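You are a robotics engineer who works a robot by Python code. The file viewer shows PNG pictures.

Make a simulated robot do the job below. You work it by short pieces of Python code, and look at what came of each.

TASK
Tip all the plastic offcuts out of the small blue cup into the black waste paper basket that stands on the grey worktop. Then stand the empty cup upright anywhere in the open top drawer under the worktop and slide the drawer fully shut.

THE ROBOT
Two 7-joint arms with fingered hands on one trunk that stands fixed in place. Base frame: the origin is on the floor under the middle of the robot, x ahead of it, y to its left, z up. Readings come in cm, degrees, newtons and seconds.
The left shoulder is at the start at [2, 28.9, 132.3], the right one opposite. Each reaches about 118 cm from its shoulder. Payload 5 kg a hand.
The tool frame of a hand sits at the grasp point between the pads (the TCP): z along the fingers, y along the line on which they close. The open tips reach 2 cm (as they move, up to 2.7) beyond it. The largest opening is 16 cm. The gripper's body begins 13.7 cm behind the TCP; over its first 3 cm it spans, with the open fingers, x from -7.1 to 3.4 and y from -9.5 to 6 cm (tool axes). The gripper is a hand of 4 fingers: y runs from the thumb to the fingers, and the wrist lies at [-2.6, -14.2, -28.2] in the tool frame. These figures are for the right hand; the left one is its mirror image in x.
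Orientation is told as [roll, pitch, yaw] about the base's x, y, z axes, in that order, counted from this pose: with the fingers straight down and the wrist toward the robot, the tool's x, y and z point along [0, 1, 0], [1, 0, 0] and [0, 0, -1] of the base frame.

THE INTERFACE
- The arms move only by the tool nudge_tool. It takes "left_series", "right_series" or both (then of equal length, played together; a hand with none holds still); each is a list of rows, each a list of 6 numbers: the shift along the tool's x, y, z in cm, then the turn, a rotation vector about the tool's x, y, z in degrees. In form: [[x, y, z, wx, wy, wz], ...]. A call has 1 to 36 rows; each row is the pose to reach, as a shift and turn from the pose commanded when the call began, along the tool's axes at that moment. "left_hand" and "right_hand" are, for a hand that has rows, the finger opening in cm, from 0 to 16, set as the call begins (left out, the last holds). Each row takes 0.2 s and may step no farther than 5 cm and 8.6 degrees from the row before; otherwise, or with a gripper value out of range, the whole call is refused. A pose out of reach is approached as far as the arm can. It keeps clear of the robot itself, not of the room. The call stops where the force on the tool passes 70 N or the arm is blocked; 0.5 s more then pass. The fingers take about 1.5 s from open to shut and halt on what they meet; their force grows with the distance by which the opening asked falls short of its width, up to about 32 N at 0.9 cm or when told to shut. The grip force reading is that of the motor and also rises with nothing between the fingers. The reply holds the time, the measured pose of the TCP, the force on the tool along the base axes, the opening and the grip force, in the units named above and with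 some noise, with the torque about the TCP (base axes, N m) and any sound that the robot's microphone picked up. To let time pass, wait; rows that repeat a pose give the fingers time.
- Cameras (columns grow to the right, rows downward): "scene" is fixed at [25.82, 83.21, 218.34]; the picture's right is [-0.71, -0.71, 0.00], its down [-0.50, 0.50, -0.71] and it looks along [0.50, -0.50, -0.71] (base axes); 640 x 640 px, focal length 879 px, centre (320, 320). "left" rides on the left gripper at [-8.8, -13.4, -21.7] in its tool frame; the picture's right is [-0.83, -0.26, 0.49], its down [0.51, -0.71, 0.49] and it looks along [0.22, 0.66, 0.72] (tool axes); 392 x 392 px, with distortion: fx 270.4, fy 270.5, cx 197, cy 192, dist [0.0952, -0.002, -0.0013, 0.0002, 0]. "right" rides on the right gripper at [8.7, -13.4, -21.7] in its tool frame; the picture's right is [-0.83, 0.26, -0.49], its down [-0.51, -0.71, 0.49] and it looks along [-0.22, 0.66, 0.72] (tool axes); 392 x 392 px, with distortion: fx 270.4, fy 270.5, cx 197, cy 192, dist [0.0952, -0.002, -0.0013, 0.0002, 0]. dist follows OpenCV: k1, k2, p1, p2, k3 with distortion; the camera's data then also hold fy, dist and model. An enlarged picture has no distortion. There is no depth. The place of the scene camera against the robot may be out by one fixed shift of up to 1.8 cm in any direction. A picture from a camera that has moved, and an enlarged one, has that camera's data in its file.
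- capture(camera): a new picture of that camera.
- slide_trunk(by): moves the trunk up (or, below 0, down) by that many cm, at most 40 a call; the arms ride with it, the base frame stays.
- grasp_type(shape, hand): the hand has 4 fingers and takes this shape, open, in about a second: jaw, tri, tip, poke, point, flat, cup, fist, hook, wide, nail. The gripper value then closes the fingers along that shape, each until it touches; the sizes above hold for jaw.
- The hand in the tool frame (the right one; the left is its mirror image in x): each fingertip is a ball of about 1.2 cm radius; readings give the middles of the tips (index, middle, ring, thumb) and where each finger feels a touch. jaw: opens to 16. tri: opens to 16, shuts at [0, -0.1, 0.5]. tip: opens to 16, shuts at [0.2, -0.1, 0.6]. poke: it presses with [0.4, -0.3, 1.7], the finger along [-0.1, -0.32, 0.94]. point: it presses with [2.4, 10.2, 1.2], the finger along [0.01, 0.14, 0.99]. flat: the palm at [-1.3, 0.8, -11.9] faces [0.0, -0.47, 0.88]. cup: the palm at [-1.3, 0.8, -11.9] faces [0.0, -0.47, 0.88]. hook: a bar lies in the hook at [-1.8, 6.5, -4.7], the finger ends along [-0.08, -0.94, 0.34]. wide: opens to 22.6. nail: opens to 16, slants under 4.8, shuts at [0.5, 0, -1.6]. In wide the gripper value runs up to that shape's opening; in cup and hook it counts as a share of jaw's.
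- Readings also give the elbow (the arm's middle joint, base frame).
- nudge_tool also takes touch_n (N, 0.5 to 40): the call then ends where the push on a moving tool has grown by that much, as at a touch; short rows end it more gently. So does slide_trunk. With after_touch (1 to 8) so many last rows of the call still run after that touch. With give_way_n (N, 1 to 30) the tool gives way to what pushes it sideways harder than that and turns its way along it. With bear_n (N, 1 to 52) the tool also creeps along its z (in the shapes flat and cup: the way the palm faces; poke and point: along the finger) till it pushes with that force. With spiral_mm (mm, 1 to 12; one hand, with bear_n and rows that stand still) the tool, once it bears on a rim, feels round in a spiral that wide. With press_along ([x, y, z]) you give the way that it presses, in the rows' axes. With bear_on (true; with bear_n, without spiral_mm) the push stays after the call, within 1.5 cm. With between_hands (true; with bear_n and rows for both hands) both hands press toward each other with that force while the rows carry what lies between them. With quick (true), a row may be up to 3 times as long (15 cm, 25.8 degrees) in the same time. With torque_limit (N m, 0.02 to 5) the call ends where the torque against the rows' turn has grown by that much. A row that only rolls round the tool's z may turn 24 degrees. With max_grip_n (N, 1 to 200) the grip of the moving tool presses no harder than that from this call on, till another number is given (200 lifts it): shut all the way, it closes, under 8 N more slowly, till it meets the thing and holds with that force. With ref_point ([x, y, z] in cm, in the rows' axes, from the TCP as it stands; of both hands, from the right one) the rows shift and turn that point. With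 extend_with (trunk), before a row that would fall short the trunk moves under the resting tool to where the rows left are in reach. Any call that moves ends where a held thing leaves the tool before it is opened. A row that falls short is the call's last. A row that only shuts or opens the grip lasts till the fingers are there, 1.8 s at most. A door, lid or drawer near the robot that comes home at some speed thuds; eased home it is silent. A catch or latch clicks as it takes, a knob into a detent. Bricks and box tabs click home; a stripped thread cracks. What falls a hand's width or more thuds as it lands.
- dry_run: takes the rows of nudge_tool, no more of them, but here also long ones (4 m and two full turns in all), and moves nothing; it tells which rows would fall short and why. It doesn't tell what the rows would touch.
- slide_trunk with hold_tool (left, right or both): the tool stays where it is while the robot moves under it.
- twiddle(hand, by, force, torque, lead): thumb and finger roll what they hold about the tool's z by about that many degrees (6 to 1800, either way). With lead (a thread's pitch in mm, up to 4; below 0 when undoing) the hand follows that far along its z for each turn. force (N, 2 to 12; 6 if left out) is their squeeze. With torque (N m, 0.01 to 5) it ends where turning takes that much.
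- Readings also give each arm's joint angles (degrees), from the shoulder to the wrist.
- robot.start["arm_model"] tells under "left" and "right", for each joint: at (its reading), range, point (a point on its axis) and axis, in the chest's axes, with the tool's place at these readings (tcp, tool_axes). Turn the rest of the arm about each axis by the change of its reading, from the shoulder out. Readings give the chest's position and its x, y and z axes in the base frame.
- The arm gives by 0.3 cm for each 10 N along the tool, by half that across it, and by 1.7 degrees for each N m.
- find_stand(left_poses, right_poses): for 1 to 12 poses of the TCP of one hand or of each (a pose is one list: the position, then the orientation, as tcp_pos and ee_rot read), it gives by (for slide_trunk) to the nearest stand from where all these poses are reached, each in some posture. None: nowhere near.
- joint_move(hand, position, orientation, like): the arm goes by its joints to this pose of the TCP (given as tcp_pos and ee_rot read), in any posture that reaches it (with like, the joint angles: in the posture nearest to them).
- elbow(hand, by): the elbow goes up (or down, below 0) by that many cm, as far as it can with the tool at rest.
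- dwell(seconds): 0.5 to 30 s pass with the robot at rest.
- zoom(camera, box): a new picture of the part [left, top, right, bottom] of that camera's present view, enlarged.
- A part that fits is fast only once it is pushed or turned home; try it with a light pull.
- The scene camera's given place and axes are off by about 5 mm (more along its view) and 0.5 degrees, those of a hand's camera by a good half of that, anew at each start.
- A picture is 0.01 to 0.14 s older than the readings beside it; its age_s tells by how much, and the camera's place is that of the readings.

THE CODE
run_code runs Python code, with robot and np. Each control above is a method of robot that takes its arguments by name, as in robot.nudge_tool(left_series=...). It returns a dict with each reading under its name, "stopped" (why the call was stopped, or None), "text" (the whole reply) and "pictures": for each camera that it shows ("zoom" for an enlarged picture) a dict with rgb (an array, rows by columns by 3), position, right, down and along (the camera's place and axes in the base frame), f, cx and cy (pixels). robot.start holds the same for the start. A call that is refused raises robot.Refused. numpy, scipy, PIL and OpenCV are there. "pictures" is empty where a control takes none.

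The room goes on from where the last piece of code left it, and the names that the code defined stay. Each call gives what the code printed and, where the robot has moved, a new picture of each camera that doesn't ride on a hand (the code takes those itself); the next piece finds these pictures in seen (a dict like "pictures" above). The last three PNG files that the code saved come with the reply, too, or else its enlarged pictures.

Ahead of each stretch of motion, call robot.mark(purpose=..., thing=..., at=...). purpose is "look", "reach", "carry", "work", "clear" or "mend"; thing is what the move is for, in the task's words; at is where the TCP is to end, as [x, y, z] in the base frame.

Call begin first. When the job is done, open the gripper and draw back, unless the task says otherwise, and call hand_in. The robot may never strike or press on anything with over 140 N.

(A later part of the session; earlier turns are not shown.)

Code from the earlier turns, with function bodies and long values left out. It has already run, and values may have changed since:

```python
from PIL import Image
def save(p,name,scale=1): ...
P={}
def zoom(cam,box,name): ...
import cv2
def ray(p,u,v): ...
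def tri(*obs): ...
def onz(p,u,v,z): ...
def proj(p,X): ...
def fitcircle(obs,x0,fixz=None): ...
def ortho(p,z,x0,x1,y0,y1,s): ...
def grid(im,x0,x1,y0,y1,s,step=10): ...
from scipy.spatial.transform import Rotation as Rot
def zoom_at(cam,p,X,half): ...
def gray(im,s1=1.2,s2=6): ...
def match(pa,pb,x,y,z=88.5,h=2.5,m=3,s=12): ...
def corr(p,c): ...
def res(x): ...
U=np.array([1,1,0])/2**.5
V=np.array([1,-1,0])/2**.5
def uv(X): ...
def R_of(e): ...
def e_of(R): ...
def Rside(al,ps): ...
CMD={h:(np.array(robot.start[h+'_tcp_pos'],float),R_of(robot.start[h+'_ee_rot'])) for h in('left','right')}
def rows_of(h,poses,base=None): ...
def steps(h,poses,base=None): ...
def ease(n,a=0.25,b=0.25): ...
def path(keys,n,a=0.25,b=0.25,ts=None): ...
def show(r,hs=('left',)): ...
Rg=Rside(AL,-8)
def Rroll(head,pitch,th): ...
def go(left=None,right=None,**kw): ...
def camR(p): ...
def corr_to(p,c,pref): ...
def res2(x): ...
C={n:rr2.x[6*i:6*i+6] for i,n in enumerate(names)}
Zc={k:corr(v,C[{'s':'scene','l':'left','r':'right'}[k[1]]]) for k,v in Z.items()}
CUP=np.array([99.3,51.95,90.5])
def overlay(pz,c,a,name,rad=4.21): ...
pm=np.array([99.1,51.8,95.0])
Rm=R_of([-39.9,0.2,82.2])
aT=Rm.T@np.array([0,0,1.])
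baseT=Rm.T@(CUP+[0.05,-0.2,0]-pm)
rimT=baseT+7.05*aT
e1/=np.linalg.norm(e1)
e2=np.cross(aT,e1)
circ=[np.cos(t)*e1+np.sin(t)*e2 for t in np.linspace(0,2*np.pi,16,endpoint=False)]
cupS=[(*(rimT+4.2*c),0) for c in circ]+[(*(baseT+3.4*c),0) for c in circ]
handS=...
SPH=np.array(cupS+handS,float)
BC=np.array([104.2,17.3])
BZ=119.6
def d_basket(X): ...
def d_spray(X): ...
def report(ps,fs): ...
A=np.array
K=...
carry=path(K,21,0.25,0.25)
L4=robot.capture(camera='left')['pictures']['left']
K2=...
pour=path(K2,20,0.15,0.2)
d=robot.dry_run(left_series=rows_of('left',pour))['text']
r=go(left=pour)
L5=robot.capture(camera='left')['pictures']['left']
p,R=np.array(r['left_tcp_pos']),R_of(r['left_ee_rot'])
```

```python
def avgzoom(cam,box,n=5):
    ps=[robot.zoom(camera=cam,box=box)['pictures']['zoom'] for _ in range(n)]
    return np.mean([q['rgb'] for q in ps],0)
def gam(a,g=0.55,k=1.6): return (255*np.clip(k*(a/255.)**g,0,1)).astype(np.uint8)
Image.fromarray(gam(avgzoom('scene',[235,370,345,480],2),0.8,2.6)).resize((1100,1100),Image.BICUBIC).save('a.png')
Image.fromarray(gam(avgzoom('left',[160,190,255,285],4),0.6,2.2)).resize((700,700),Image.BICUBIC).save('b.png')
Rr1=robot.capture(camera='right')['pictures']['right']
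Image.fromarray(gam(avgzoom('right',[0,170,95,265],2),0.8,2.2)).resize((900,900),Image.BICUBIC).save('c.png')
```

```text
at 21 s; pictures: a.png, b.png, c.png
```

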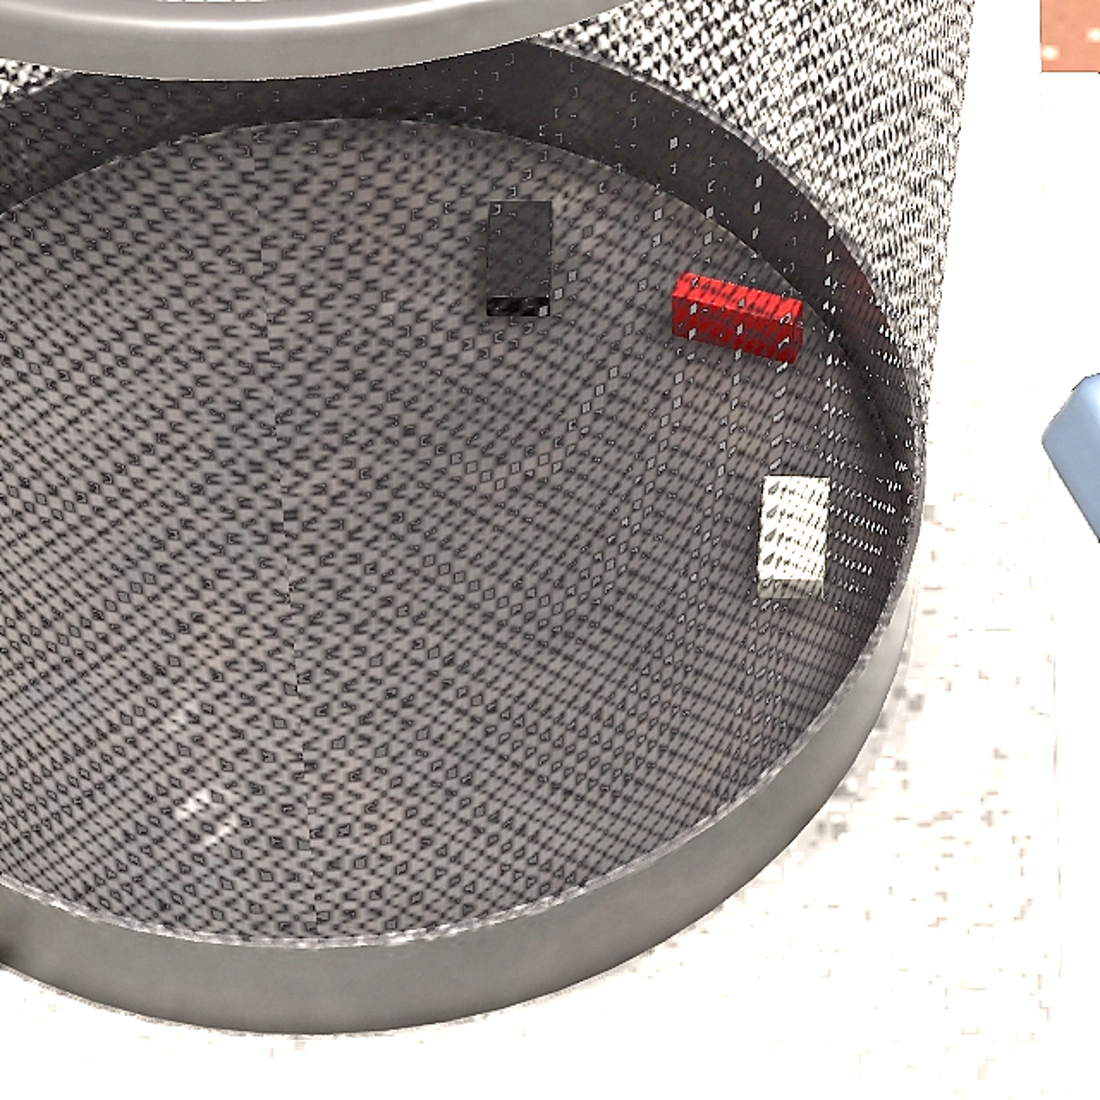

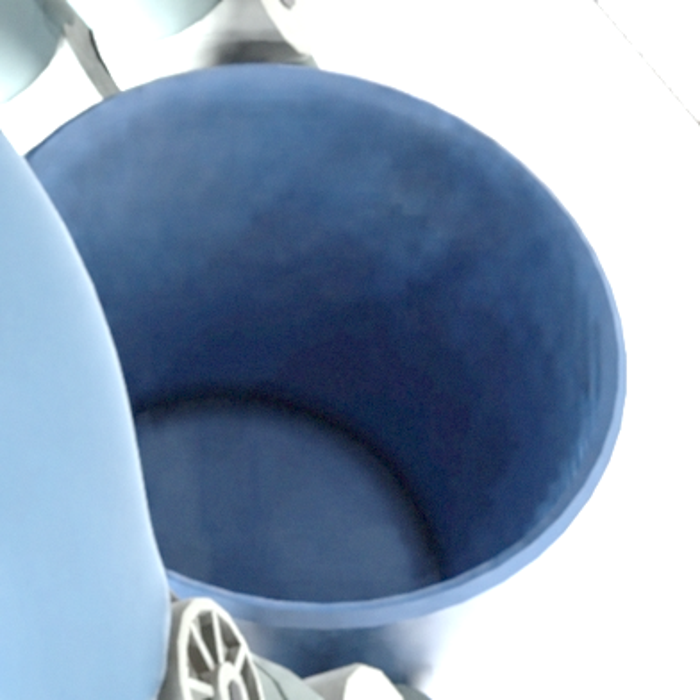

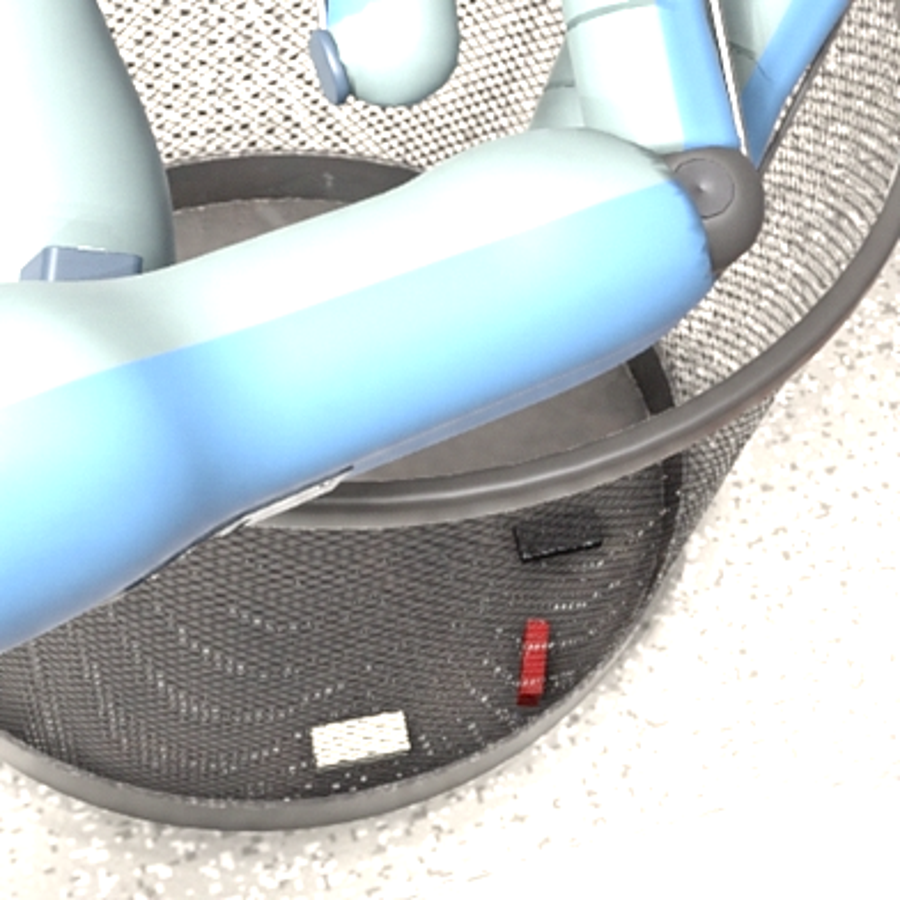

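```python
def xyz(u,v,z): return u*U+v*V+np.array([0,0,z])
def d_box(X,lo,hi):
    Q=np.stack([X@U,X@V,X[:,2]],1);return np.linalg.norm(np.maximum(np.maximum(np.array(lo)-Q,Q-np.array(hi)),0),axis=1)
d_top=lambda X:d_box(X,(72.7,-60,87),(137,85.5,90.6))
d_front=lambda X:np.minimum(d_box(X,(46.4,25,68),(48.3,83.5,85.8)),d_box(X,(48,29,70),(49.7,80,83.1)))
d_side=lambda X:np.minimum(d_box(X,(48,29,70),(75,31,83.1)),d_box(X,(48,78.5,70),(75,80,83.1)))
# the cup as it now sits in the hand
L5z=zoom_at('left',L5,p+R@(rimT-3*aT),90)
Rp=Rot.from_euler('z',-27,degrees=True).as_matrix()@Rm
ZF=75.7
cupD=xyz(61.3,55,ZF);pp=cupD-Rp@baseT;print(pp,e_of(Rp))
K3=[CMD['left'],(A([100,17,131.]),Rroll(-7,2,140)),(A([90,11,129.5]),Rroll(-3,14,85)),(A([82.5,5.5,117.]),Rroll(8,30,48)),(pp+[-0.3,-0.3,18],Rp),(pp+[0,0,2.0],Rp)]
back=path(K3,34,0.12,0.2);print(steps('left',back));report(back[1::2],[d_basket,d_top,d_front,d_side])
print(robot.dry_run(left_series=rows_of('left',back+[(pp,Rp)]))['text'])
```

```text
[82.03646655  4.61282067 80.2       ] [-39.9   0.2  55.2]
(np.float64(5.0), np.float64(8.22))
0 [105.6  19.  130.3] tilt 142 lip [107.3  19.7 125.6] [(3.9, 44), (25.9, 48), (38.6, 48), (35.0, 48)]
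1 [104.8  18.8 130.6] tilt 135 lip [105.9  19.5 125.7] [(6.1, 44), (27.0, 48), (38.1, 48), (36.1, 48)]
2 [103.4  18.4 130.9] tilt 124 lip [103.7  18.5 125.7] [(7.3, 34), (29.1, 48), (38.0, 48), (37.9, 48)]
3 [101.7  17.7 131. ] tilt 111 lip [101.2  17.1 125.9] [(7.5, 34), (32.0, 48), (38.6, 48), (40.1, 48)]
4 [ 99.8  16.9 131. ] tilt 98 lip [ 98.5  15.5 126.2] [(7.5, 33), (35.6, 48), (40.2, 48), (42.8, 48)]
5 [ 97.4  15.7 130.9] tilt 85 lip [ 95.4  13.5 126.7] [(6.9, 33), (35.7, 32), (42.5, 48), (45.9, 48)]
6 [ 94.5  13.9 130.5] tilt 71 lip [ 92.   11.  127.2] [(5.9, 32), (35.0, 32), (45.3, 48), (47.4, 33)]
7 [ 91.5  12.  129.9] tilt 57 lip [ 88.6   8.5 127.6] [(4.8, 26), (33.9, 26), (44.9, 33), (46.5, 27)]
8 [ 88.7  10.1 128.8] tilt 43 lip [ 85.7   6.2 127.7] [(4.5, 27), (32.6, 25), (42.6, 32), (45.5, 27)]
9 [ 85.5   7.9 125.1] tilt 29 lip [ 82.7   3.8 125.2] [(3.9, 31), (29.8, 25), (37.7, 25), (42.4, 27)]
10 [ 83.    6.  119.7] tilt 17 lip [ 80.5   1.8 120.8] [(4.7, 37), (25.9, 29), (31.3, 25), (37.9, 22)]
11 [ 82.2   5.  112.9] tilt 8 lip [ 80.1   1.  114.9] [(4.4, 38), (19.6, 16), (24.6, 24), (32.5, 28)]
12 [ 81.8   4.4 103.3] tilt 2 lip [ 80.    0.5 105.7] [(5.8, 38), (11.7, 16), (16.0, 24), (24.9, 42)]
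13 [81.7  4.3 94.2] tilt 0 lip [83.9  7.9 96.7] [(6.5, 38), (5.7, 39), (9.9, 32), (17.7, 42)]
14 [81.9  4.4 87.5] tilt 0 lip [84.   8.  90.1] [(6.7, 38), (3.3, 38), (5.2, 33), (13.4, 44)]
15 [82.   4.5 83.5] tilt 0 lip [84.1  8.1 86.1] [(7.3, 38), (3.2, 38), (3.5, 33), (10.9, 44)]
16 [82.   4.6 82.2] tilt 0 lip [82.2  4.5 84.8] [(7.9, 38), (3.3, 40), (3.0, 33), (10.2, 44)]
every row is in reach
left fingertips at the last pose, as now bent (base frame): [[85.9, 7.4, 80.6], [84.1, 8.6, 78.6], [73.4, 9.7, 85.1], [79.6, 0.4, 79.7]]
at 21 s; pictures: scene, 097_zoom.png
```

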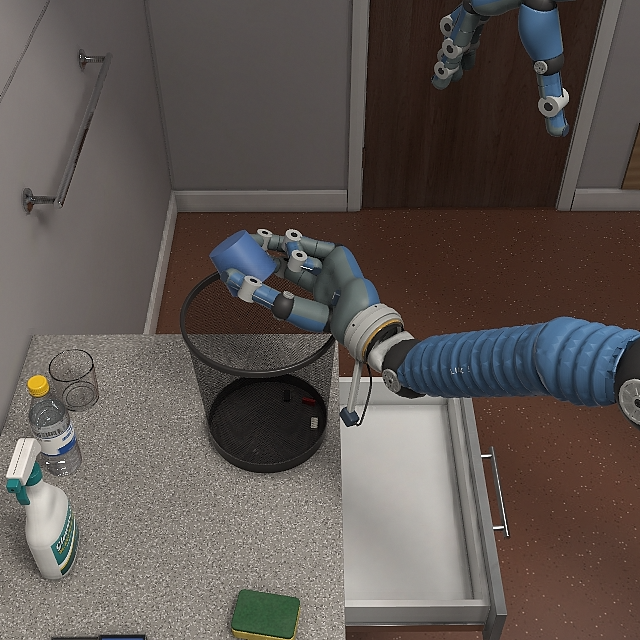

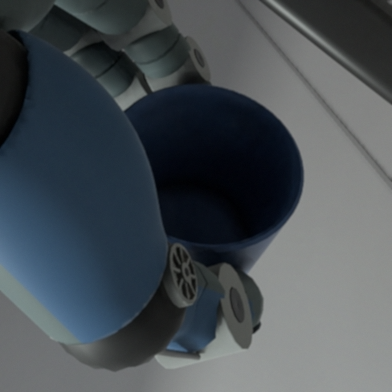

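```python
Rp=Rot.from_euler('z',-29,degrees=True).as_matrix()@Rm
cupD=xyz(61.4,54,ZF);pp=cupD-Rp@baseT
K3=[CMD['left'],(A([99.5,16.8,131.3]),Rroll(-7,2,140)),(A([89,10.5,130.]),Rroll(-3,14,85)),(A([81.5,5.3,117.]),Rroll(8,30,48)),(pp+[-0.3,-0.3,18],Rp),(pp+[0,0,2.5],Rp)]
back=path(K3,36,0.1,0.2);print(steps('left',back))
print([round(min(float((f(p+SPH[:,:3]@R.T)-SPH[:,3]).min()) for p,R in back),1) for f in [d_basket,d_top,d_front,d_side]])
robot.mark(purpose='carry',thing='empty cup into the open top drawer',at=[float(v) for v in pp.round(1)])
r=go(left=back);show(r)
L6=robot.capture(camera='left')['pictures']['left'];save(L6,'l6.png',2)
p,R=np.array(r['left_tcp_pos']),R_of(r['left_ee_rot'])
L6z=zoom_at('left',L6,p+R@(rimT-3*aT),90);overlay(L6z,p+R@rimT,R@aT,'l6z.png')
zoom('scene',[310,380,550,620],'zs_down')
```

```text
(np.float64(4.63), np.float64(7.7))
[3.4, 2.9, 3.3, 9.6]
t 28.4 stopped None
{'tcp_pos': [81.4, 5.29, 82.6], 'ee_rot': [-40.0, 0.1, 53.2], 'wrist_force': [-1.0, 0.5, 0.8], 'torque': [0.0, -0.01, -0.05], 'finger_gap': 6.8, 'finger_force': 12.5, 'shape': 'tri', 'fingertips': [[-1.47, 4.64, 0.61], [1.36, 4.45, 0.6], [4.49, -0.74, -10.3], [-0.12, -4.91, 0.31]], 'touch': [[-1.26, 3.68, 0.25], [1.2, 3.54, 0.65], None, [-0.13, -3.83, 0.3]], 'joint angles': [93.9, 8.7, 43.0, 90.5, 33.3, 64.3, 4.5], 'elbow': [46.45, 33.48, 133.12]}
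{"left joints allow a turn about the tool's z of": [270.0, -360.0], 'trunk travel left (down, up)': [-32.5, 36.5], 'chest position': [1.13, 0.09, 132.31], 'chest axes': [[1.0, 0.0, -0.009], [0.0, 1.0, -0.0003], [0.009, 0.0003, 1.0]]}
zs_down (640, 640, 3) {'position': array([ 25.82,  83.21, 218.34]), 'right': array([-0.7074, -0.7068,  0.    ]), 'down': array([-0.4986,  0.4991, -0.7087]), 'along': array([ 0.5009, -0.5014, -0.7055]), 'f': 2344.5, 'cx': 26.7, 'cy': -160.0, 'age_s': 0.038}
at 28 s; pictures: scene, l6.png, l6z.png, zs_down.png
```

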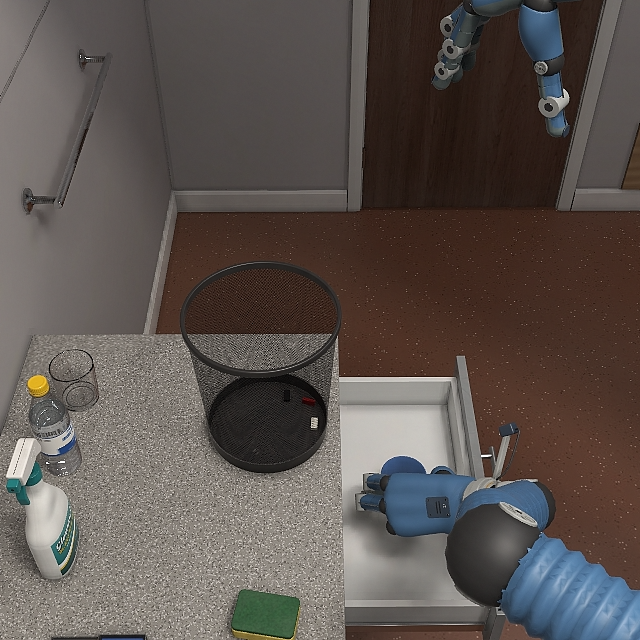

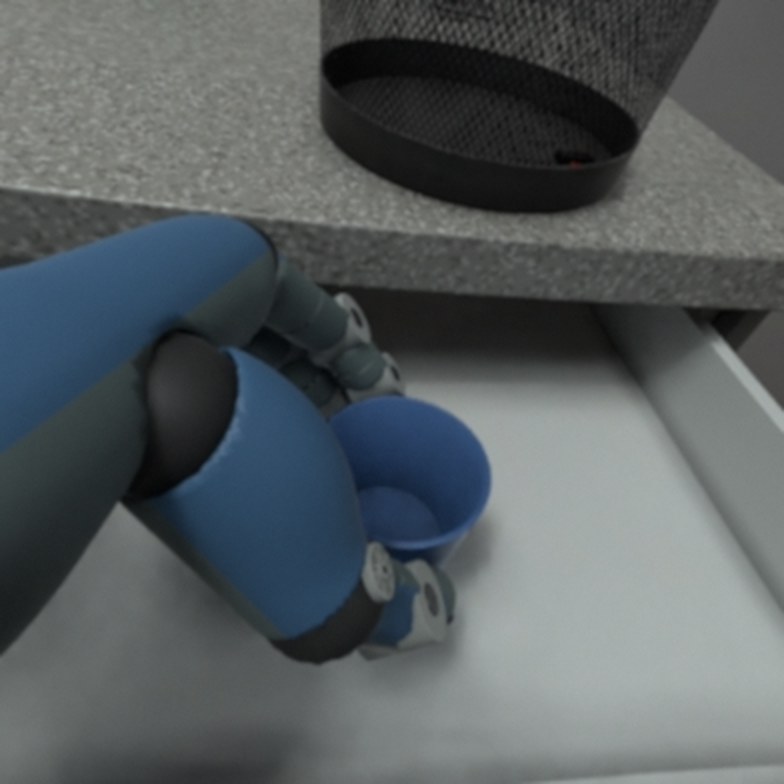

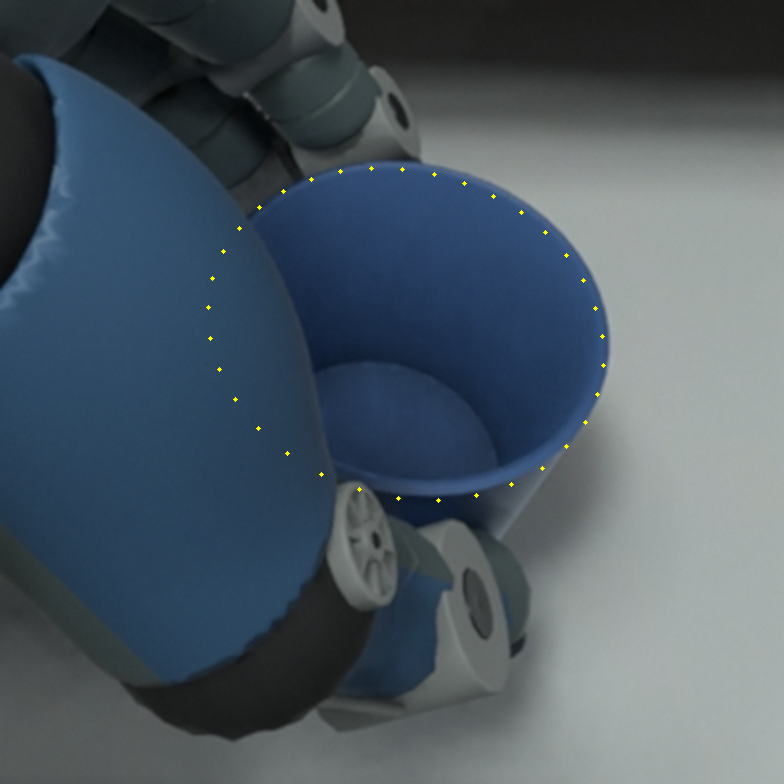

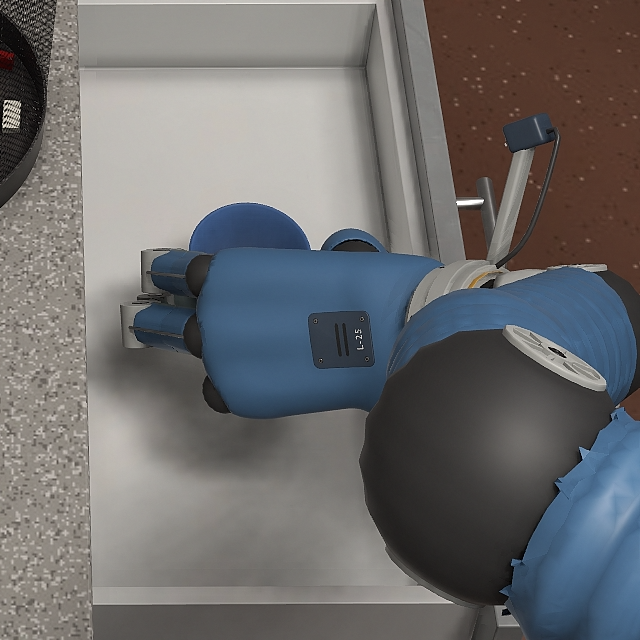

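```python
Image.fromarray(gam(avgzoom('left',[155,0,325,170],2),0.8,2.2)).resize((900,900),Image.BICUBIC).save('a.png')
p0=CMD['left'][0]
dn=[(p0+[0,0,-d],Rp) for d in (0.5,1.0,1.5,1.9,2.2,2.45,2.7,2.95,3.2,3.45,3.7,3.95)]
r=go(left=dn,touch_n=3.5);show(r)
L7=robot.capture(camera='left')['pictures']['left'];save(L7,'l7.png',2)
```

```text
t 30.9 stopped stopped in row 10 (left hand): the force on the tool changed by as much as was asked; the commanded pose now lies on the row's line, as far along as the tool got
{'tcp_pos': [81.53, 5.29, 79.91], 'ee_rot': [-39.6, 0.3, 53.2], 'wrist_force': [0.1, 0.1, 1.5], 'torque': [0.02, 0.02, -0.03], 'finger_gap': 6.79, 'finger_force': 11.7, 'shape': 'tri', 'fingertips': [[-1.47, 4.64, 0.61], [1.36, 4.45, 0.6], [4.49, -0.74, -10.3], [-0.08, -4.85, 0.47]], 'touch': [[-1.33, 3.62, 0.32], [1.35, 3.62, 0.58], None, [-0.16, -3.76, 0.43]], 'joint angles': [91.0, 8.2, 42.8, 87.9, 31.7, 63.8, 4.8], 'elbow': [46.68, 32.97, 130.48]}
{"left joints allow a turn about the tool's z of": [270.0, -360.0], 'trunk travel left (down, up)': [-32.5, 36.5], 'chest position': [1.12, 0.04, 132.21], 'chest axes': [[1.0, 0.0, -0.0089], [0.0, 1.0, -0.0003], [0.0089, 0.0003, 1.0]], 'stopped in row 10 (left hand)': "the force on the tool changed by as much as was asked; the commanded pose now lies on the row's line, as far along as the tool got"}
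at 31 s; pictures: scene, a.png, l7.png
```

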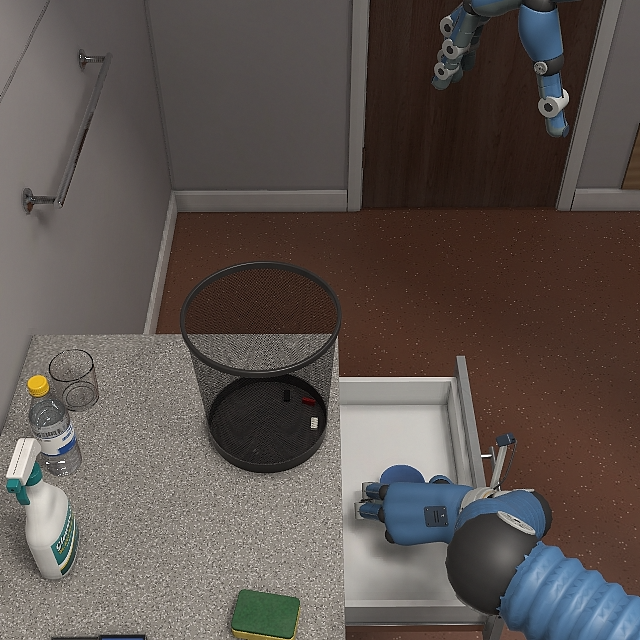

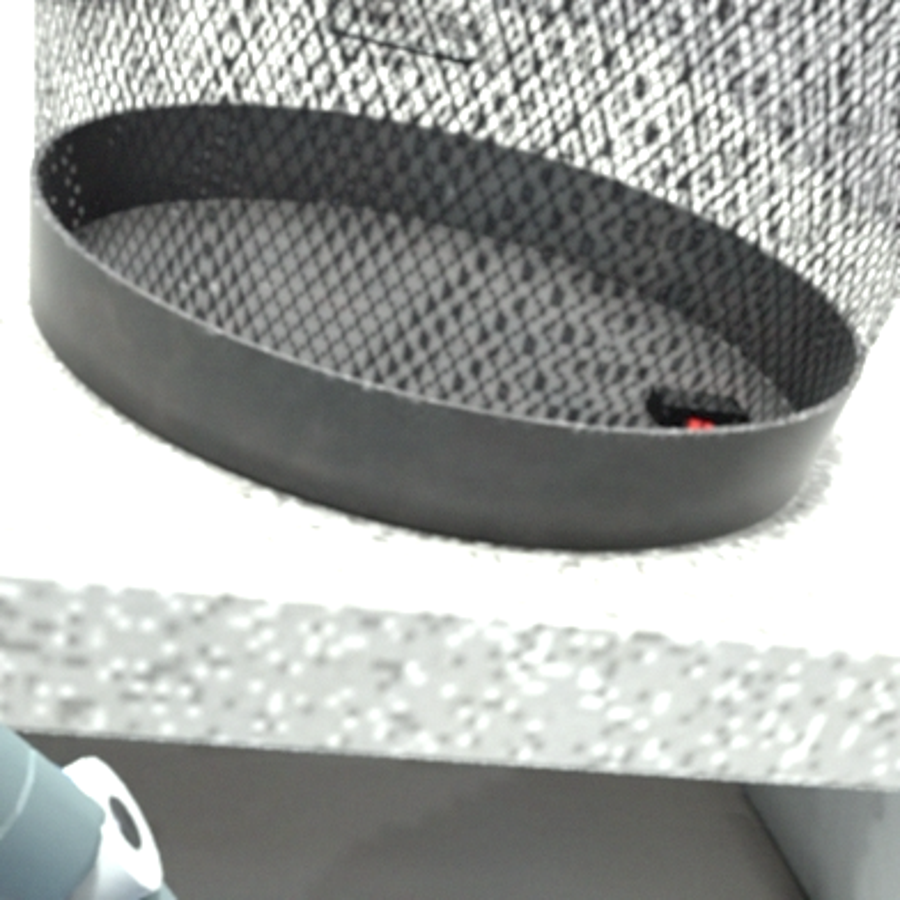

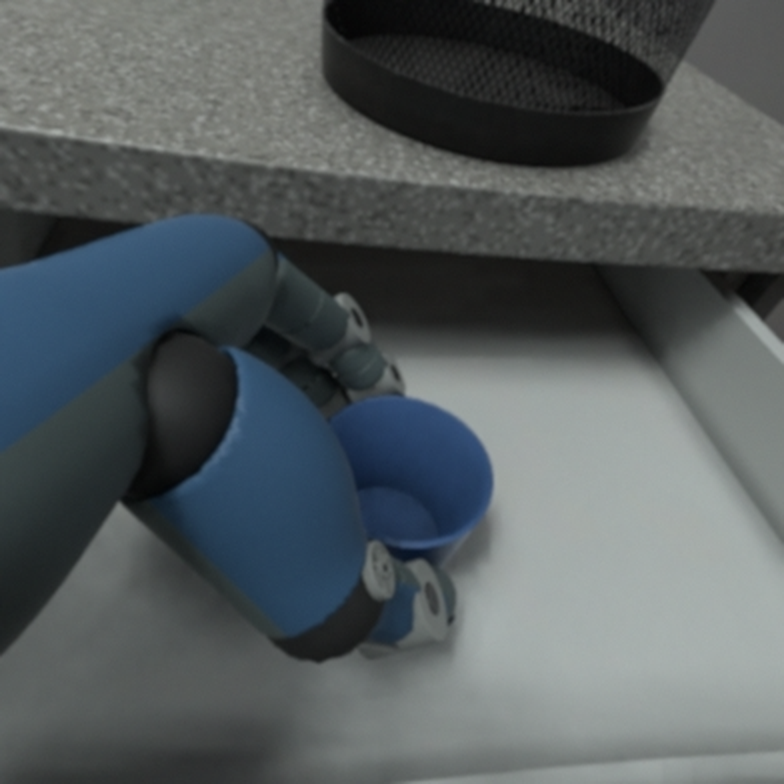

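```python
p0,Rq=CMD['left']
K4=[(p0,Rq),(p0-7*Rp[:,2]+[0,0,1.5],Rp),(xyz(58,43,98),Rp),(xyz(54,37,108),Rp)]
out=path(K4,12,0.4,0.3);print(steps('left',out))
print([round(min(float((f(p+SPH[32:,:3]@R.T)-SPH[32:,3]).min()) for p,R in out),1) for f in [d_basket,d_top,d_front,d_side]])
print(robot.dry_run(left_series=rows_of('left',out))['text'])
robot.mark(purpose='clear',thing='empty cup',at=[float(v) for v in K4[-1][0].round(1)])
r=go(left=[CMD['left']],left_hand=10.4);show(r)
assert r['left_finger_gap']>9.8 and np.linalg.norm(r['left_wrist_force'])<5
r=go(left=out);show(r)
L8=robot.capture(camera='left')['pictures']['left'];save(L8,'l8.png',2)
zoom('scene',[320,360,560,600],'zs_cupin')
```

```text
(np.float64(4.34), np.float64(0.12))
[8.6, 3.0, 2.7, 8.2]
every row is in reach
left fingertips at the last pose, as now bent (base frame): [[68.1, 14.9, 108.3], [66.3, 16.1, 106.4], [55.6, 17.6, 112.7], [61.5, 7.9, 107.5]]
t 32.7 stopped None
{'tcp_pos': [81.53, 5.28, 79.88], 'ee_rot': [-39.7, 0.2, 53.2], 'wrist_force': [0.1, -0.5, -0.6], 'mean force': [-0.07, 0.01, 0.48], 'torque': [-0.01, 0.04, -0.02], 'finger_gap': 10.41, 'finger_force': 0.1, 'shape': 'tri', 'fingertips': [[-1.52, 6.32, 0.63], [1.5, 6.32, 0.59], [4.53, -1.11, -8.7], [-0.04, -6.63, 0.48]], 'joint angles': [91.0, 8.2, 42.8, 87.9, 31.5, 63.8, 5.0], 'elbow': [46.74, 33.01, 130.47]}
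{"left joints allow a turn about the tool's z of": [270.0, -360.0], 'trunk travel left (down, up)': [-32.5, 36.5], 'chest position': [1.12, 0.04, 132.21], 'chest axes': [[1.0, 0.0, -0.0089], [0.0, 1.0, -0.0003], [0.0089, 0.0003, 1.0]]}
t 36.2 stopped None
{'tcp_pos': [64.05, 12.31, 107.82], 'ee_rot': [-40.0, 0.1, 53.3], 'wrist_force': [0.2, -0.4, -0.1], 'torque': [0.0, 0.0, 0.01], 'finger_gap': 10.41, 'finger_force': 0.1, 'shape': 'tri', 'fingertips': [[-1.52, 6.32, 0.63], [1.5, 6.32, 0.59], [4.53, -1.11, -8.7], [-0.04, -6.63, 0.48]], 'joint angles': [123.6, 25.3, 48.5, 134.0, 46.8, 79.4, 4.9], 'elbow': [37.99, 45.75, 153.09]}
{"left joints allow a turn about the tool's z of": [290.0, -290.0], 'trunk travel left (down, up)': [-32.5, 36.5], 'chest position': [1.13, 0.15, 132.1], 'chest axes': [[1.0, 0.0, -0.0079], [0.0, 1.0, -0.001], [0.0079, 0.001, 1.0]]}
zs_cupin (640, 640, 3) {'position': array([ 25.82,  83.21, 218.34]), 'right': array([-0.7074, -0.7068,  0.    ]), 'down': array([-0.4986,  0.4991, -0.7087]), 'along': array([ 0.5009, -0.5014, -0.7055]), 'f': 2344.5, 'cx': 0.0, 'cy': -106.7, 'age_s': 0.035}
at 36 s; pictures: scene, l8.png, zs_cupin.png
```

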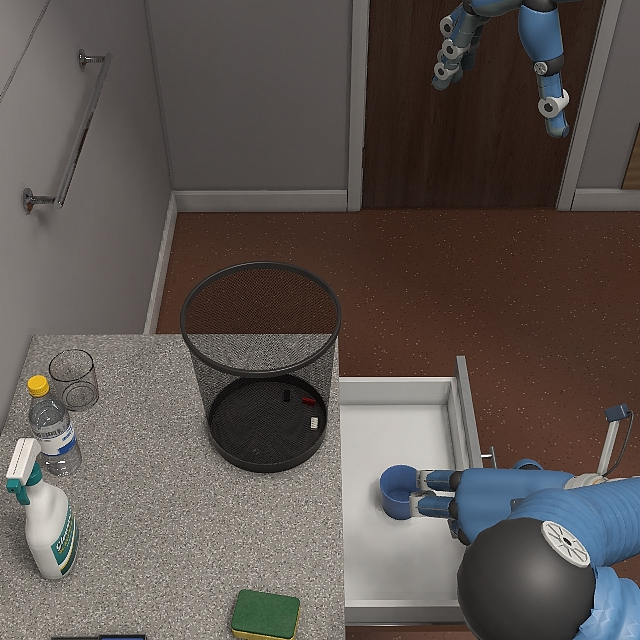

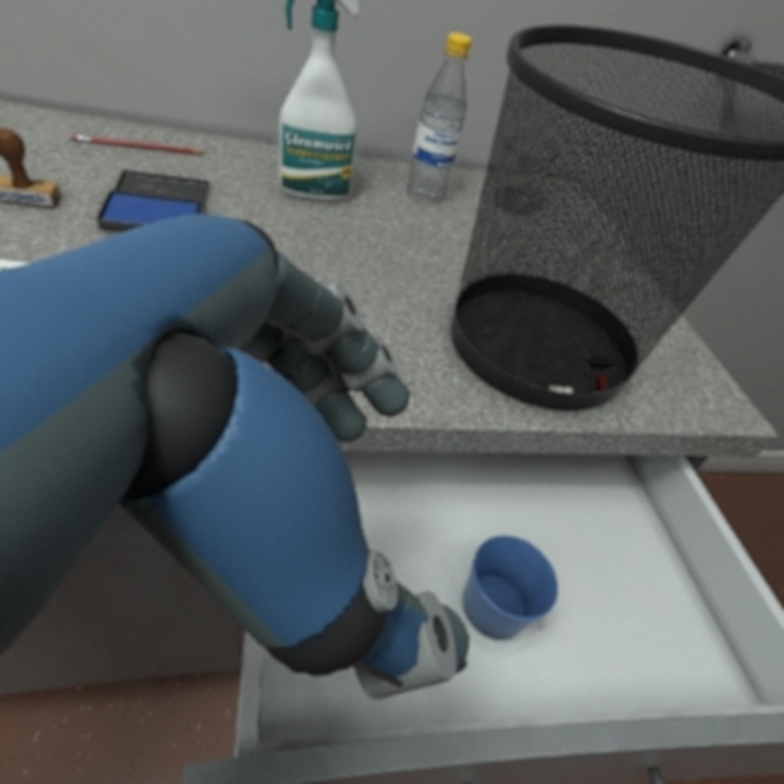

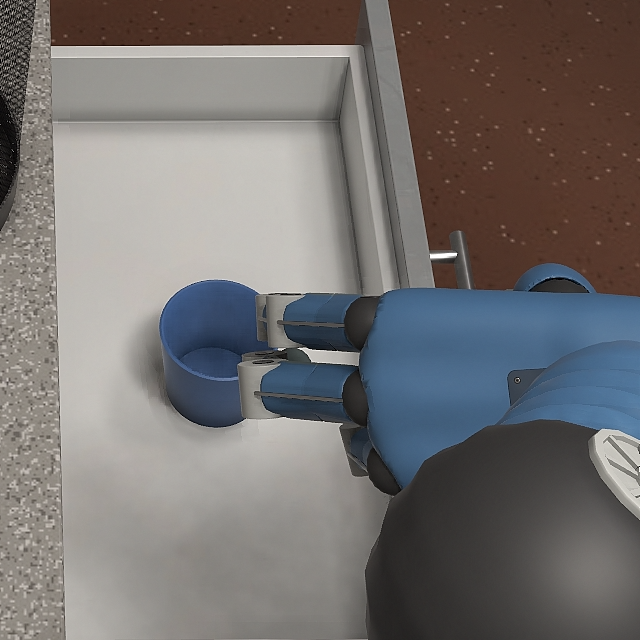

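```python
S8=robot.capture(camera='scene')['pictures']['scene']
a=cv2.GaussianBlur(S8['rgb'].astype(np.float32),(0,0),1);b=cv2.GaussianBlur(P['scene']['rgb'].astype(np.float32),(0,0),1)
a*=np.median(b[:200,150:340])/np.median(a[:200,150:340])
Image.fromarray(np.clip(np.abs(a-b)*6,0,255).astype(np.uint8)).resize((960,960)).save('a.png')
Z8=robot.zoom(camera='left',box=[215,125,392,392-90])['pictures']['zoom']
im1=gam(avgzoom('left',[220,125,325,230],2),0.8,2.0);im2=robot.zoom(camera='left',box=[220,258,290,328])['pictures']['zoom']['rgb']
Image.fromarray(np.hstack([im1,im2])).resize((1400,700),Image.BICUBIC).save('b.png')
Z9=robot.zoom(camera='right',box=[0,170,135,305])['pictures']['zoom']
Image.fromarray(gam(Z9['rgb'],0.8,1.7)).resize((980,980),Image.BICUBIC).save('c.png')
L8c=corr_to(L8,C['left'],P['left'])
print('floor line of cabinet',uv(onz(L8c,0,347,0)),uv(onz(L8c,115,336,0)))
print('handle',[uv(onz(Zc[n],*q,78.8)) for n,q in [('zs_dr2',(516,25)),('zs_dr2',(567,313))]])
```

```text
floor line of cabinet [ 81.85 -17.49   0.  ] [81.35 23.64  0.  ]
handle [array([42.84, 64.91, 78.8 ]), array([42.84, 44.81, 78.8 ])]
at 36 s; pictures: a.png, b.png, c.png
```

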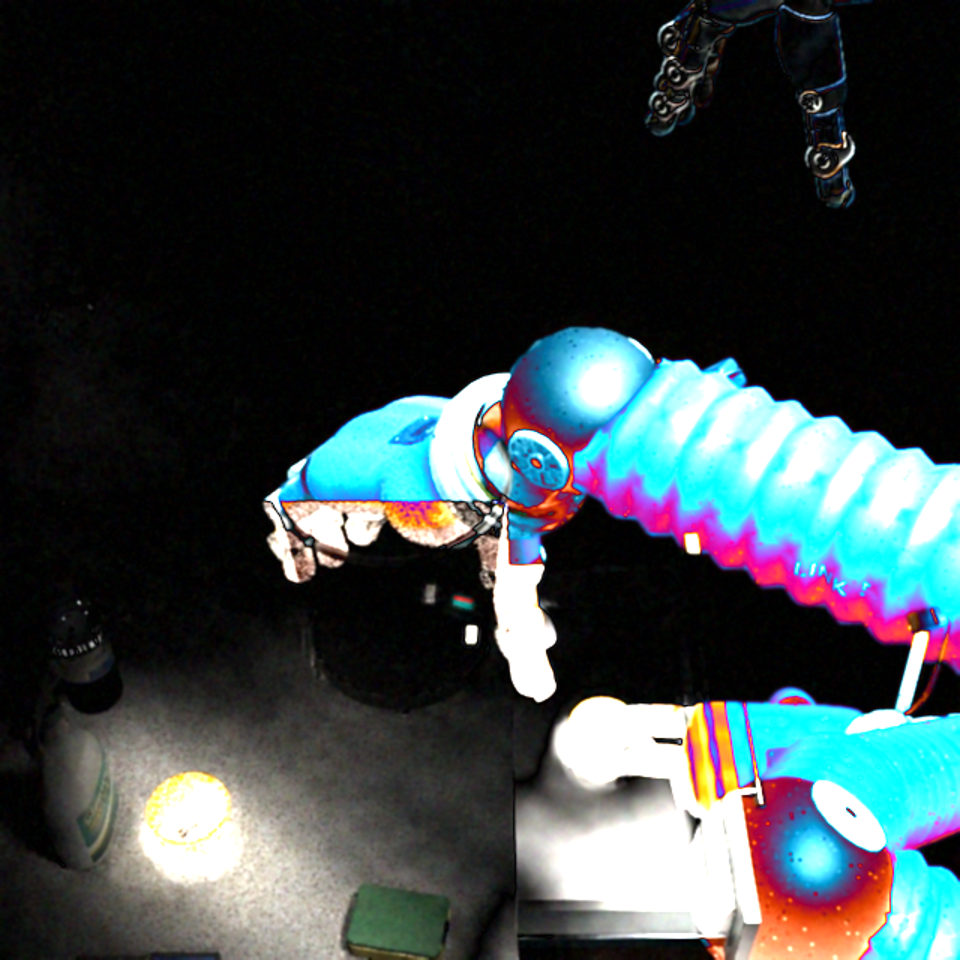

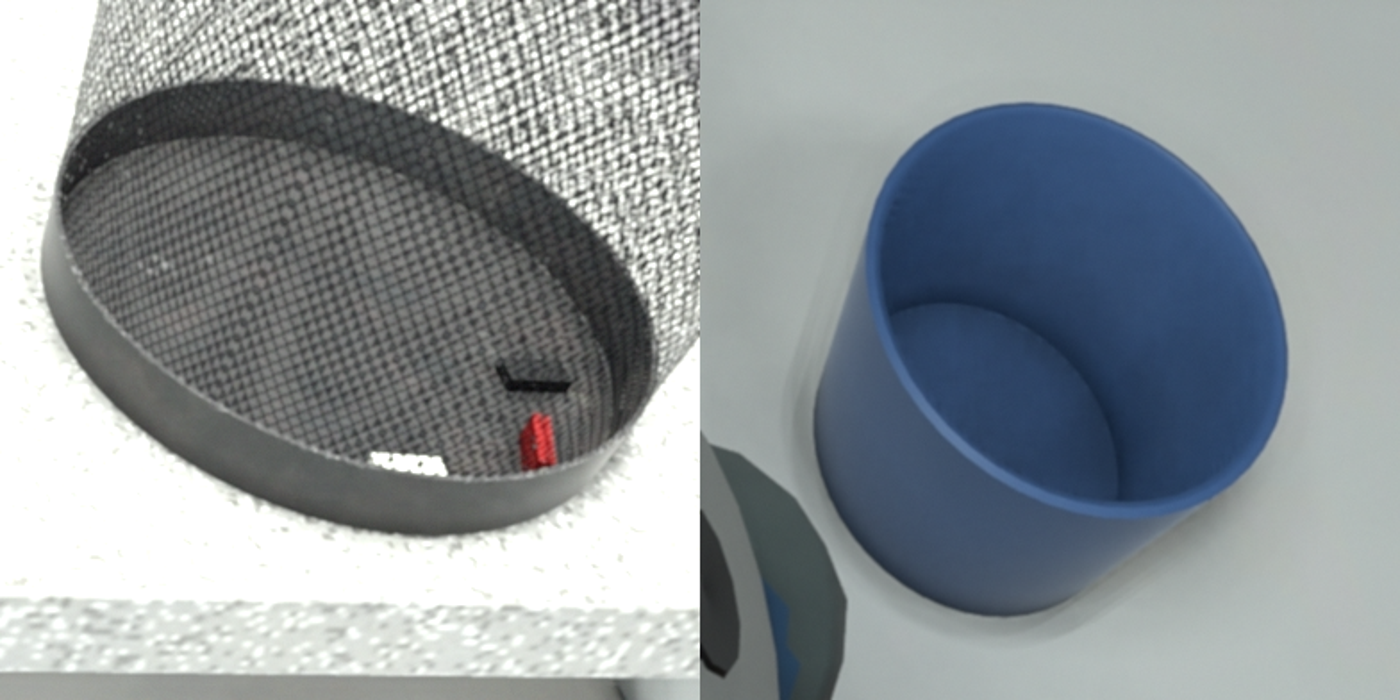

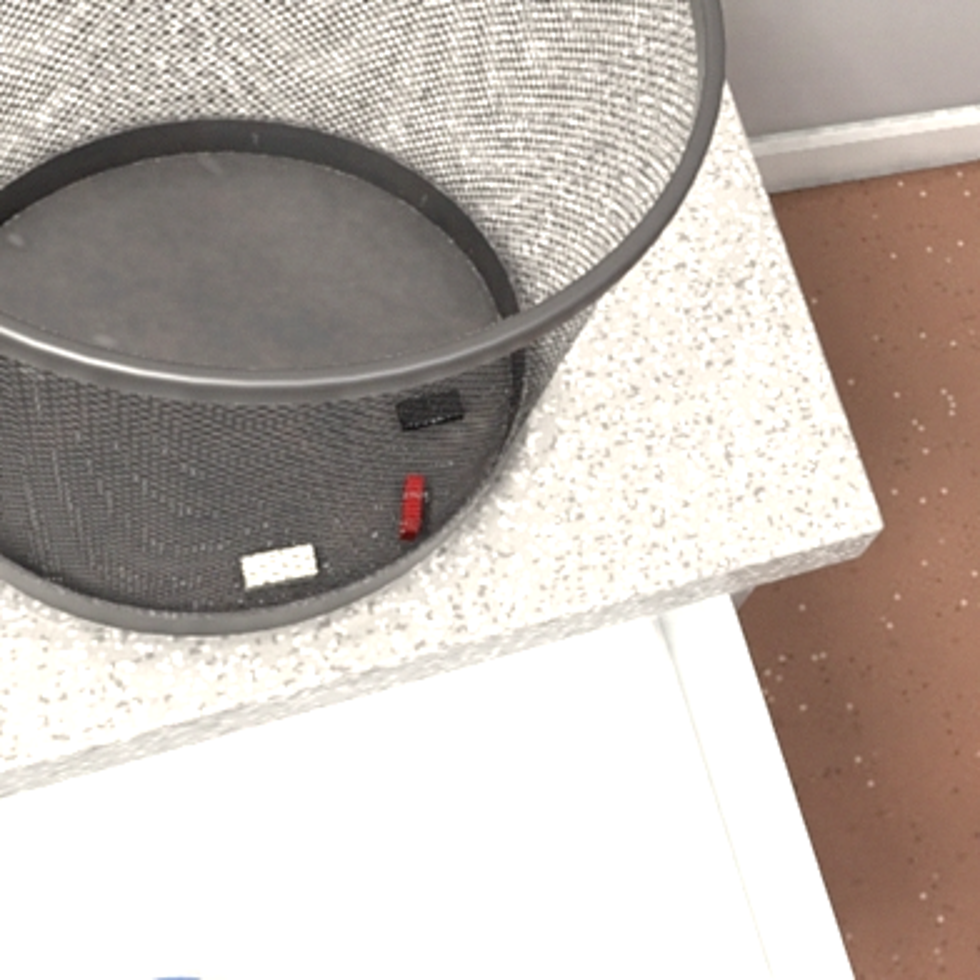

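```python
def Rdown(be,hd):
    b,h=np.radians([be,hd]);f=np.array([np.cos(h),np.sin(h),0]);k=np.array([0,0,1.]);z=np.cos(b)*f-np.sin(b)*k;y=np.sin(b)*f+np.cos(b)*k;return np.stack([np.cross(y,z),y,z],1)
print(r['right_tcp_pos'],r['right_ee_rot'])
CMD['right']=(np.array(r['right_tcp_pos']),R_of(r['right_ee_rot']))
for be,hd in [(25,45),(30,45),(30,40)]:
    Rh=Rdown(be,hd);bar=xyz(42.8,53.5,78.7);pc=bar-Rh@np.array([0,-0.1,1.8]);ppre=pc-5*U
    K5=[CMD['right'],(A([72,-19,118.]),Rdown(60,25)),(ppre-2*U+[0,0,9],Rdown(be+6,hd-2)),(ppre,Rh)]
    rp=path(K5,25,0.2,0.3)
    print(be,hd,steps('right',rp),robot.dry_run(right_series=rows_of('right',rp+[(pc+d*U,Rh) for d in (0,8,16,22,26,29,31)]))['text'])
```

```text
[83.04, -9.08, 156.03] [0.0, 0.4, 0.0]
25 45 (np.float64(4.49), np.float64(5.16)) right hand would fall short: row 32 (row 32: the arm is stretched; short by 1.9 cm and 0.0 degrees; the last pose is in reach with the trunk moved by -15.0 cm; with extend_with the robot looks for a place from which the rows are in reach)
right fingertips at the last pose, as now bent (base frame): [[91.7, 16.8, 87.8], [93.9, 14.8, 87.9], [95.6, 12.4, 88.3], [87.0, 10.5, 71.2]]
30 45 (np.float64(4.49), np.float64(4.53)) every row is in reach
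right fingertips at the last pose, as now bent (base frame): [[92.2, 17.4, 87.6], [94.4, 15.4, 87.6], [96.2, 13.0, 88.1], [86.6, 10.0, 71.7]]
30 40 (np.float64(4.49), np.float64(4.21)) every row is in reach
right fingertips at the last pose, as now bent (base frame): [[92.5, 17.2, 87.6], [94.5, 15.0, 87.6], [96.0, 12.5, 88.0], [86.2, 10.4, 71.7]]
at 36 s; pictures: scene
```

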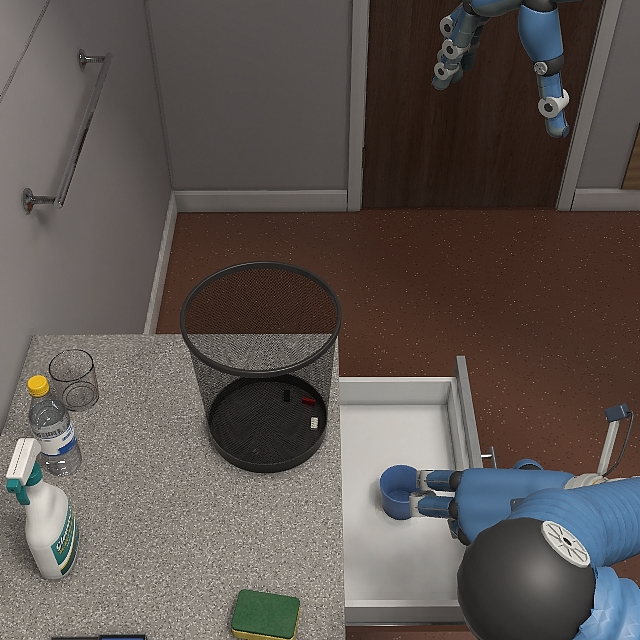

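```python
Rh=Rdown(30,43);bar=xyz(42.8,53.5,78.7);pc=bar-Rh@np.array([0,-0.1,1.8]);ppre=pc-3.5*U
K5=[CMD['right'],(A([72,-19,118.]),Rdown(60,25)),(ppre-2*U+[0,0,9],Rdown(36,41)),(ppre,Rh)]
rp=path(K5,25,0.2,0.3);print(steps('right',rp))
robot.mark(purpose='reach',thing='handle of the top drawer',at=[float(v) for v in pc.round(1)])
r=go(right=rp,right_hand=0);show(r,('right',));print(r['left_tcp_pos'])
R2=robot.capture(camera='right')['pictures']['right'];R2c=corr_to(R2,C['right'],P['right'])
im=cv2.resize(R2['rgb'],None,fx=2,fy=2,interpolation=cv2.INTER_CUBIC)
for v in np.arange(44.8,65,2):
    q=proj(R2c,xyz(42.8,v,78.7))[0];cv2.circle(im,(int(2*q[0]),int(2*q[1])),2,(255,255,0),-1)
Image.fromarray(im).save('r2.png')
R2z=zoom_at('right',R2,bar,110);save(R2z,'r2z.png',2)
```

```text
(np.float64(4.48), np.float64(4.34))
t 42.5 stopped None
{'tcp_pos': [65.28, -11.32, 79.49], 'ee_rot': [-0.4, -60.3, 43.3], 'wrist_force': [0.1, -0.2, 0.4], 'torque': [-0.04, 0.0, 0.01], 'finger_gap': 0.0, 'finger_force': 32.0, 'shape': 'jaw', 'fingertips': [[1.11, 0.74, 0.67], [-1.92, 0.36, 0.46], [-4.88, 0.87, 0.02], [-0.1, -0.77, 0.23]], 'joint angles': [80.4, 20.7, 15.4, 90.0, -65.9, 90.6, -13.7], 'elbow': [42.88, -44.09, 121.99]}
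{"right joints allow a turn about the tool's z of": [350.0, -180.0], 'trunk travel left (down, up)': [-32.5, 36.5], 'chest position': [0.9, -0.11, 132.16], 'chest axes': [[1.0, 0.0, -0.0072], [0.0, 1.0, 0.0004], [0.0072, -0.0004, 1.0]]}
[63.99, 12.05, 107.9]
at 43 s; pictures: scene, r2.png, r2z.png
```

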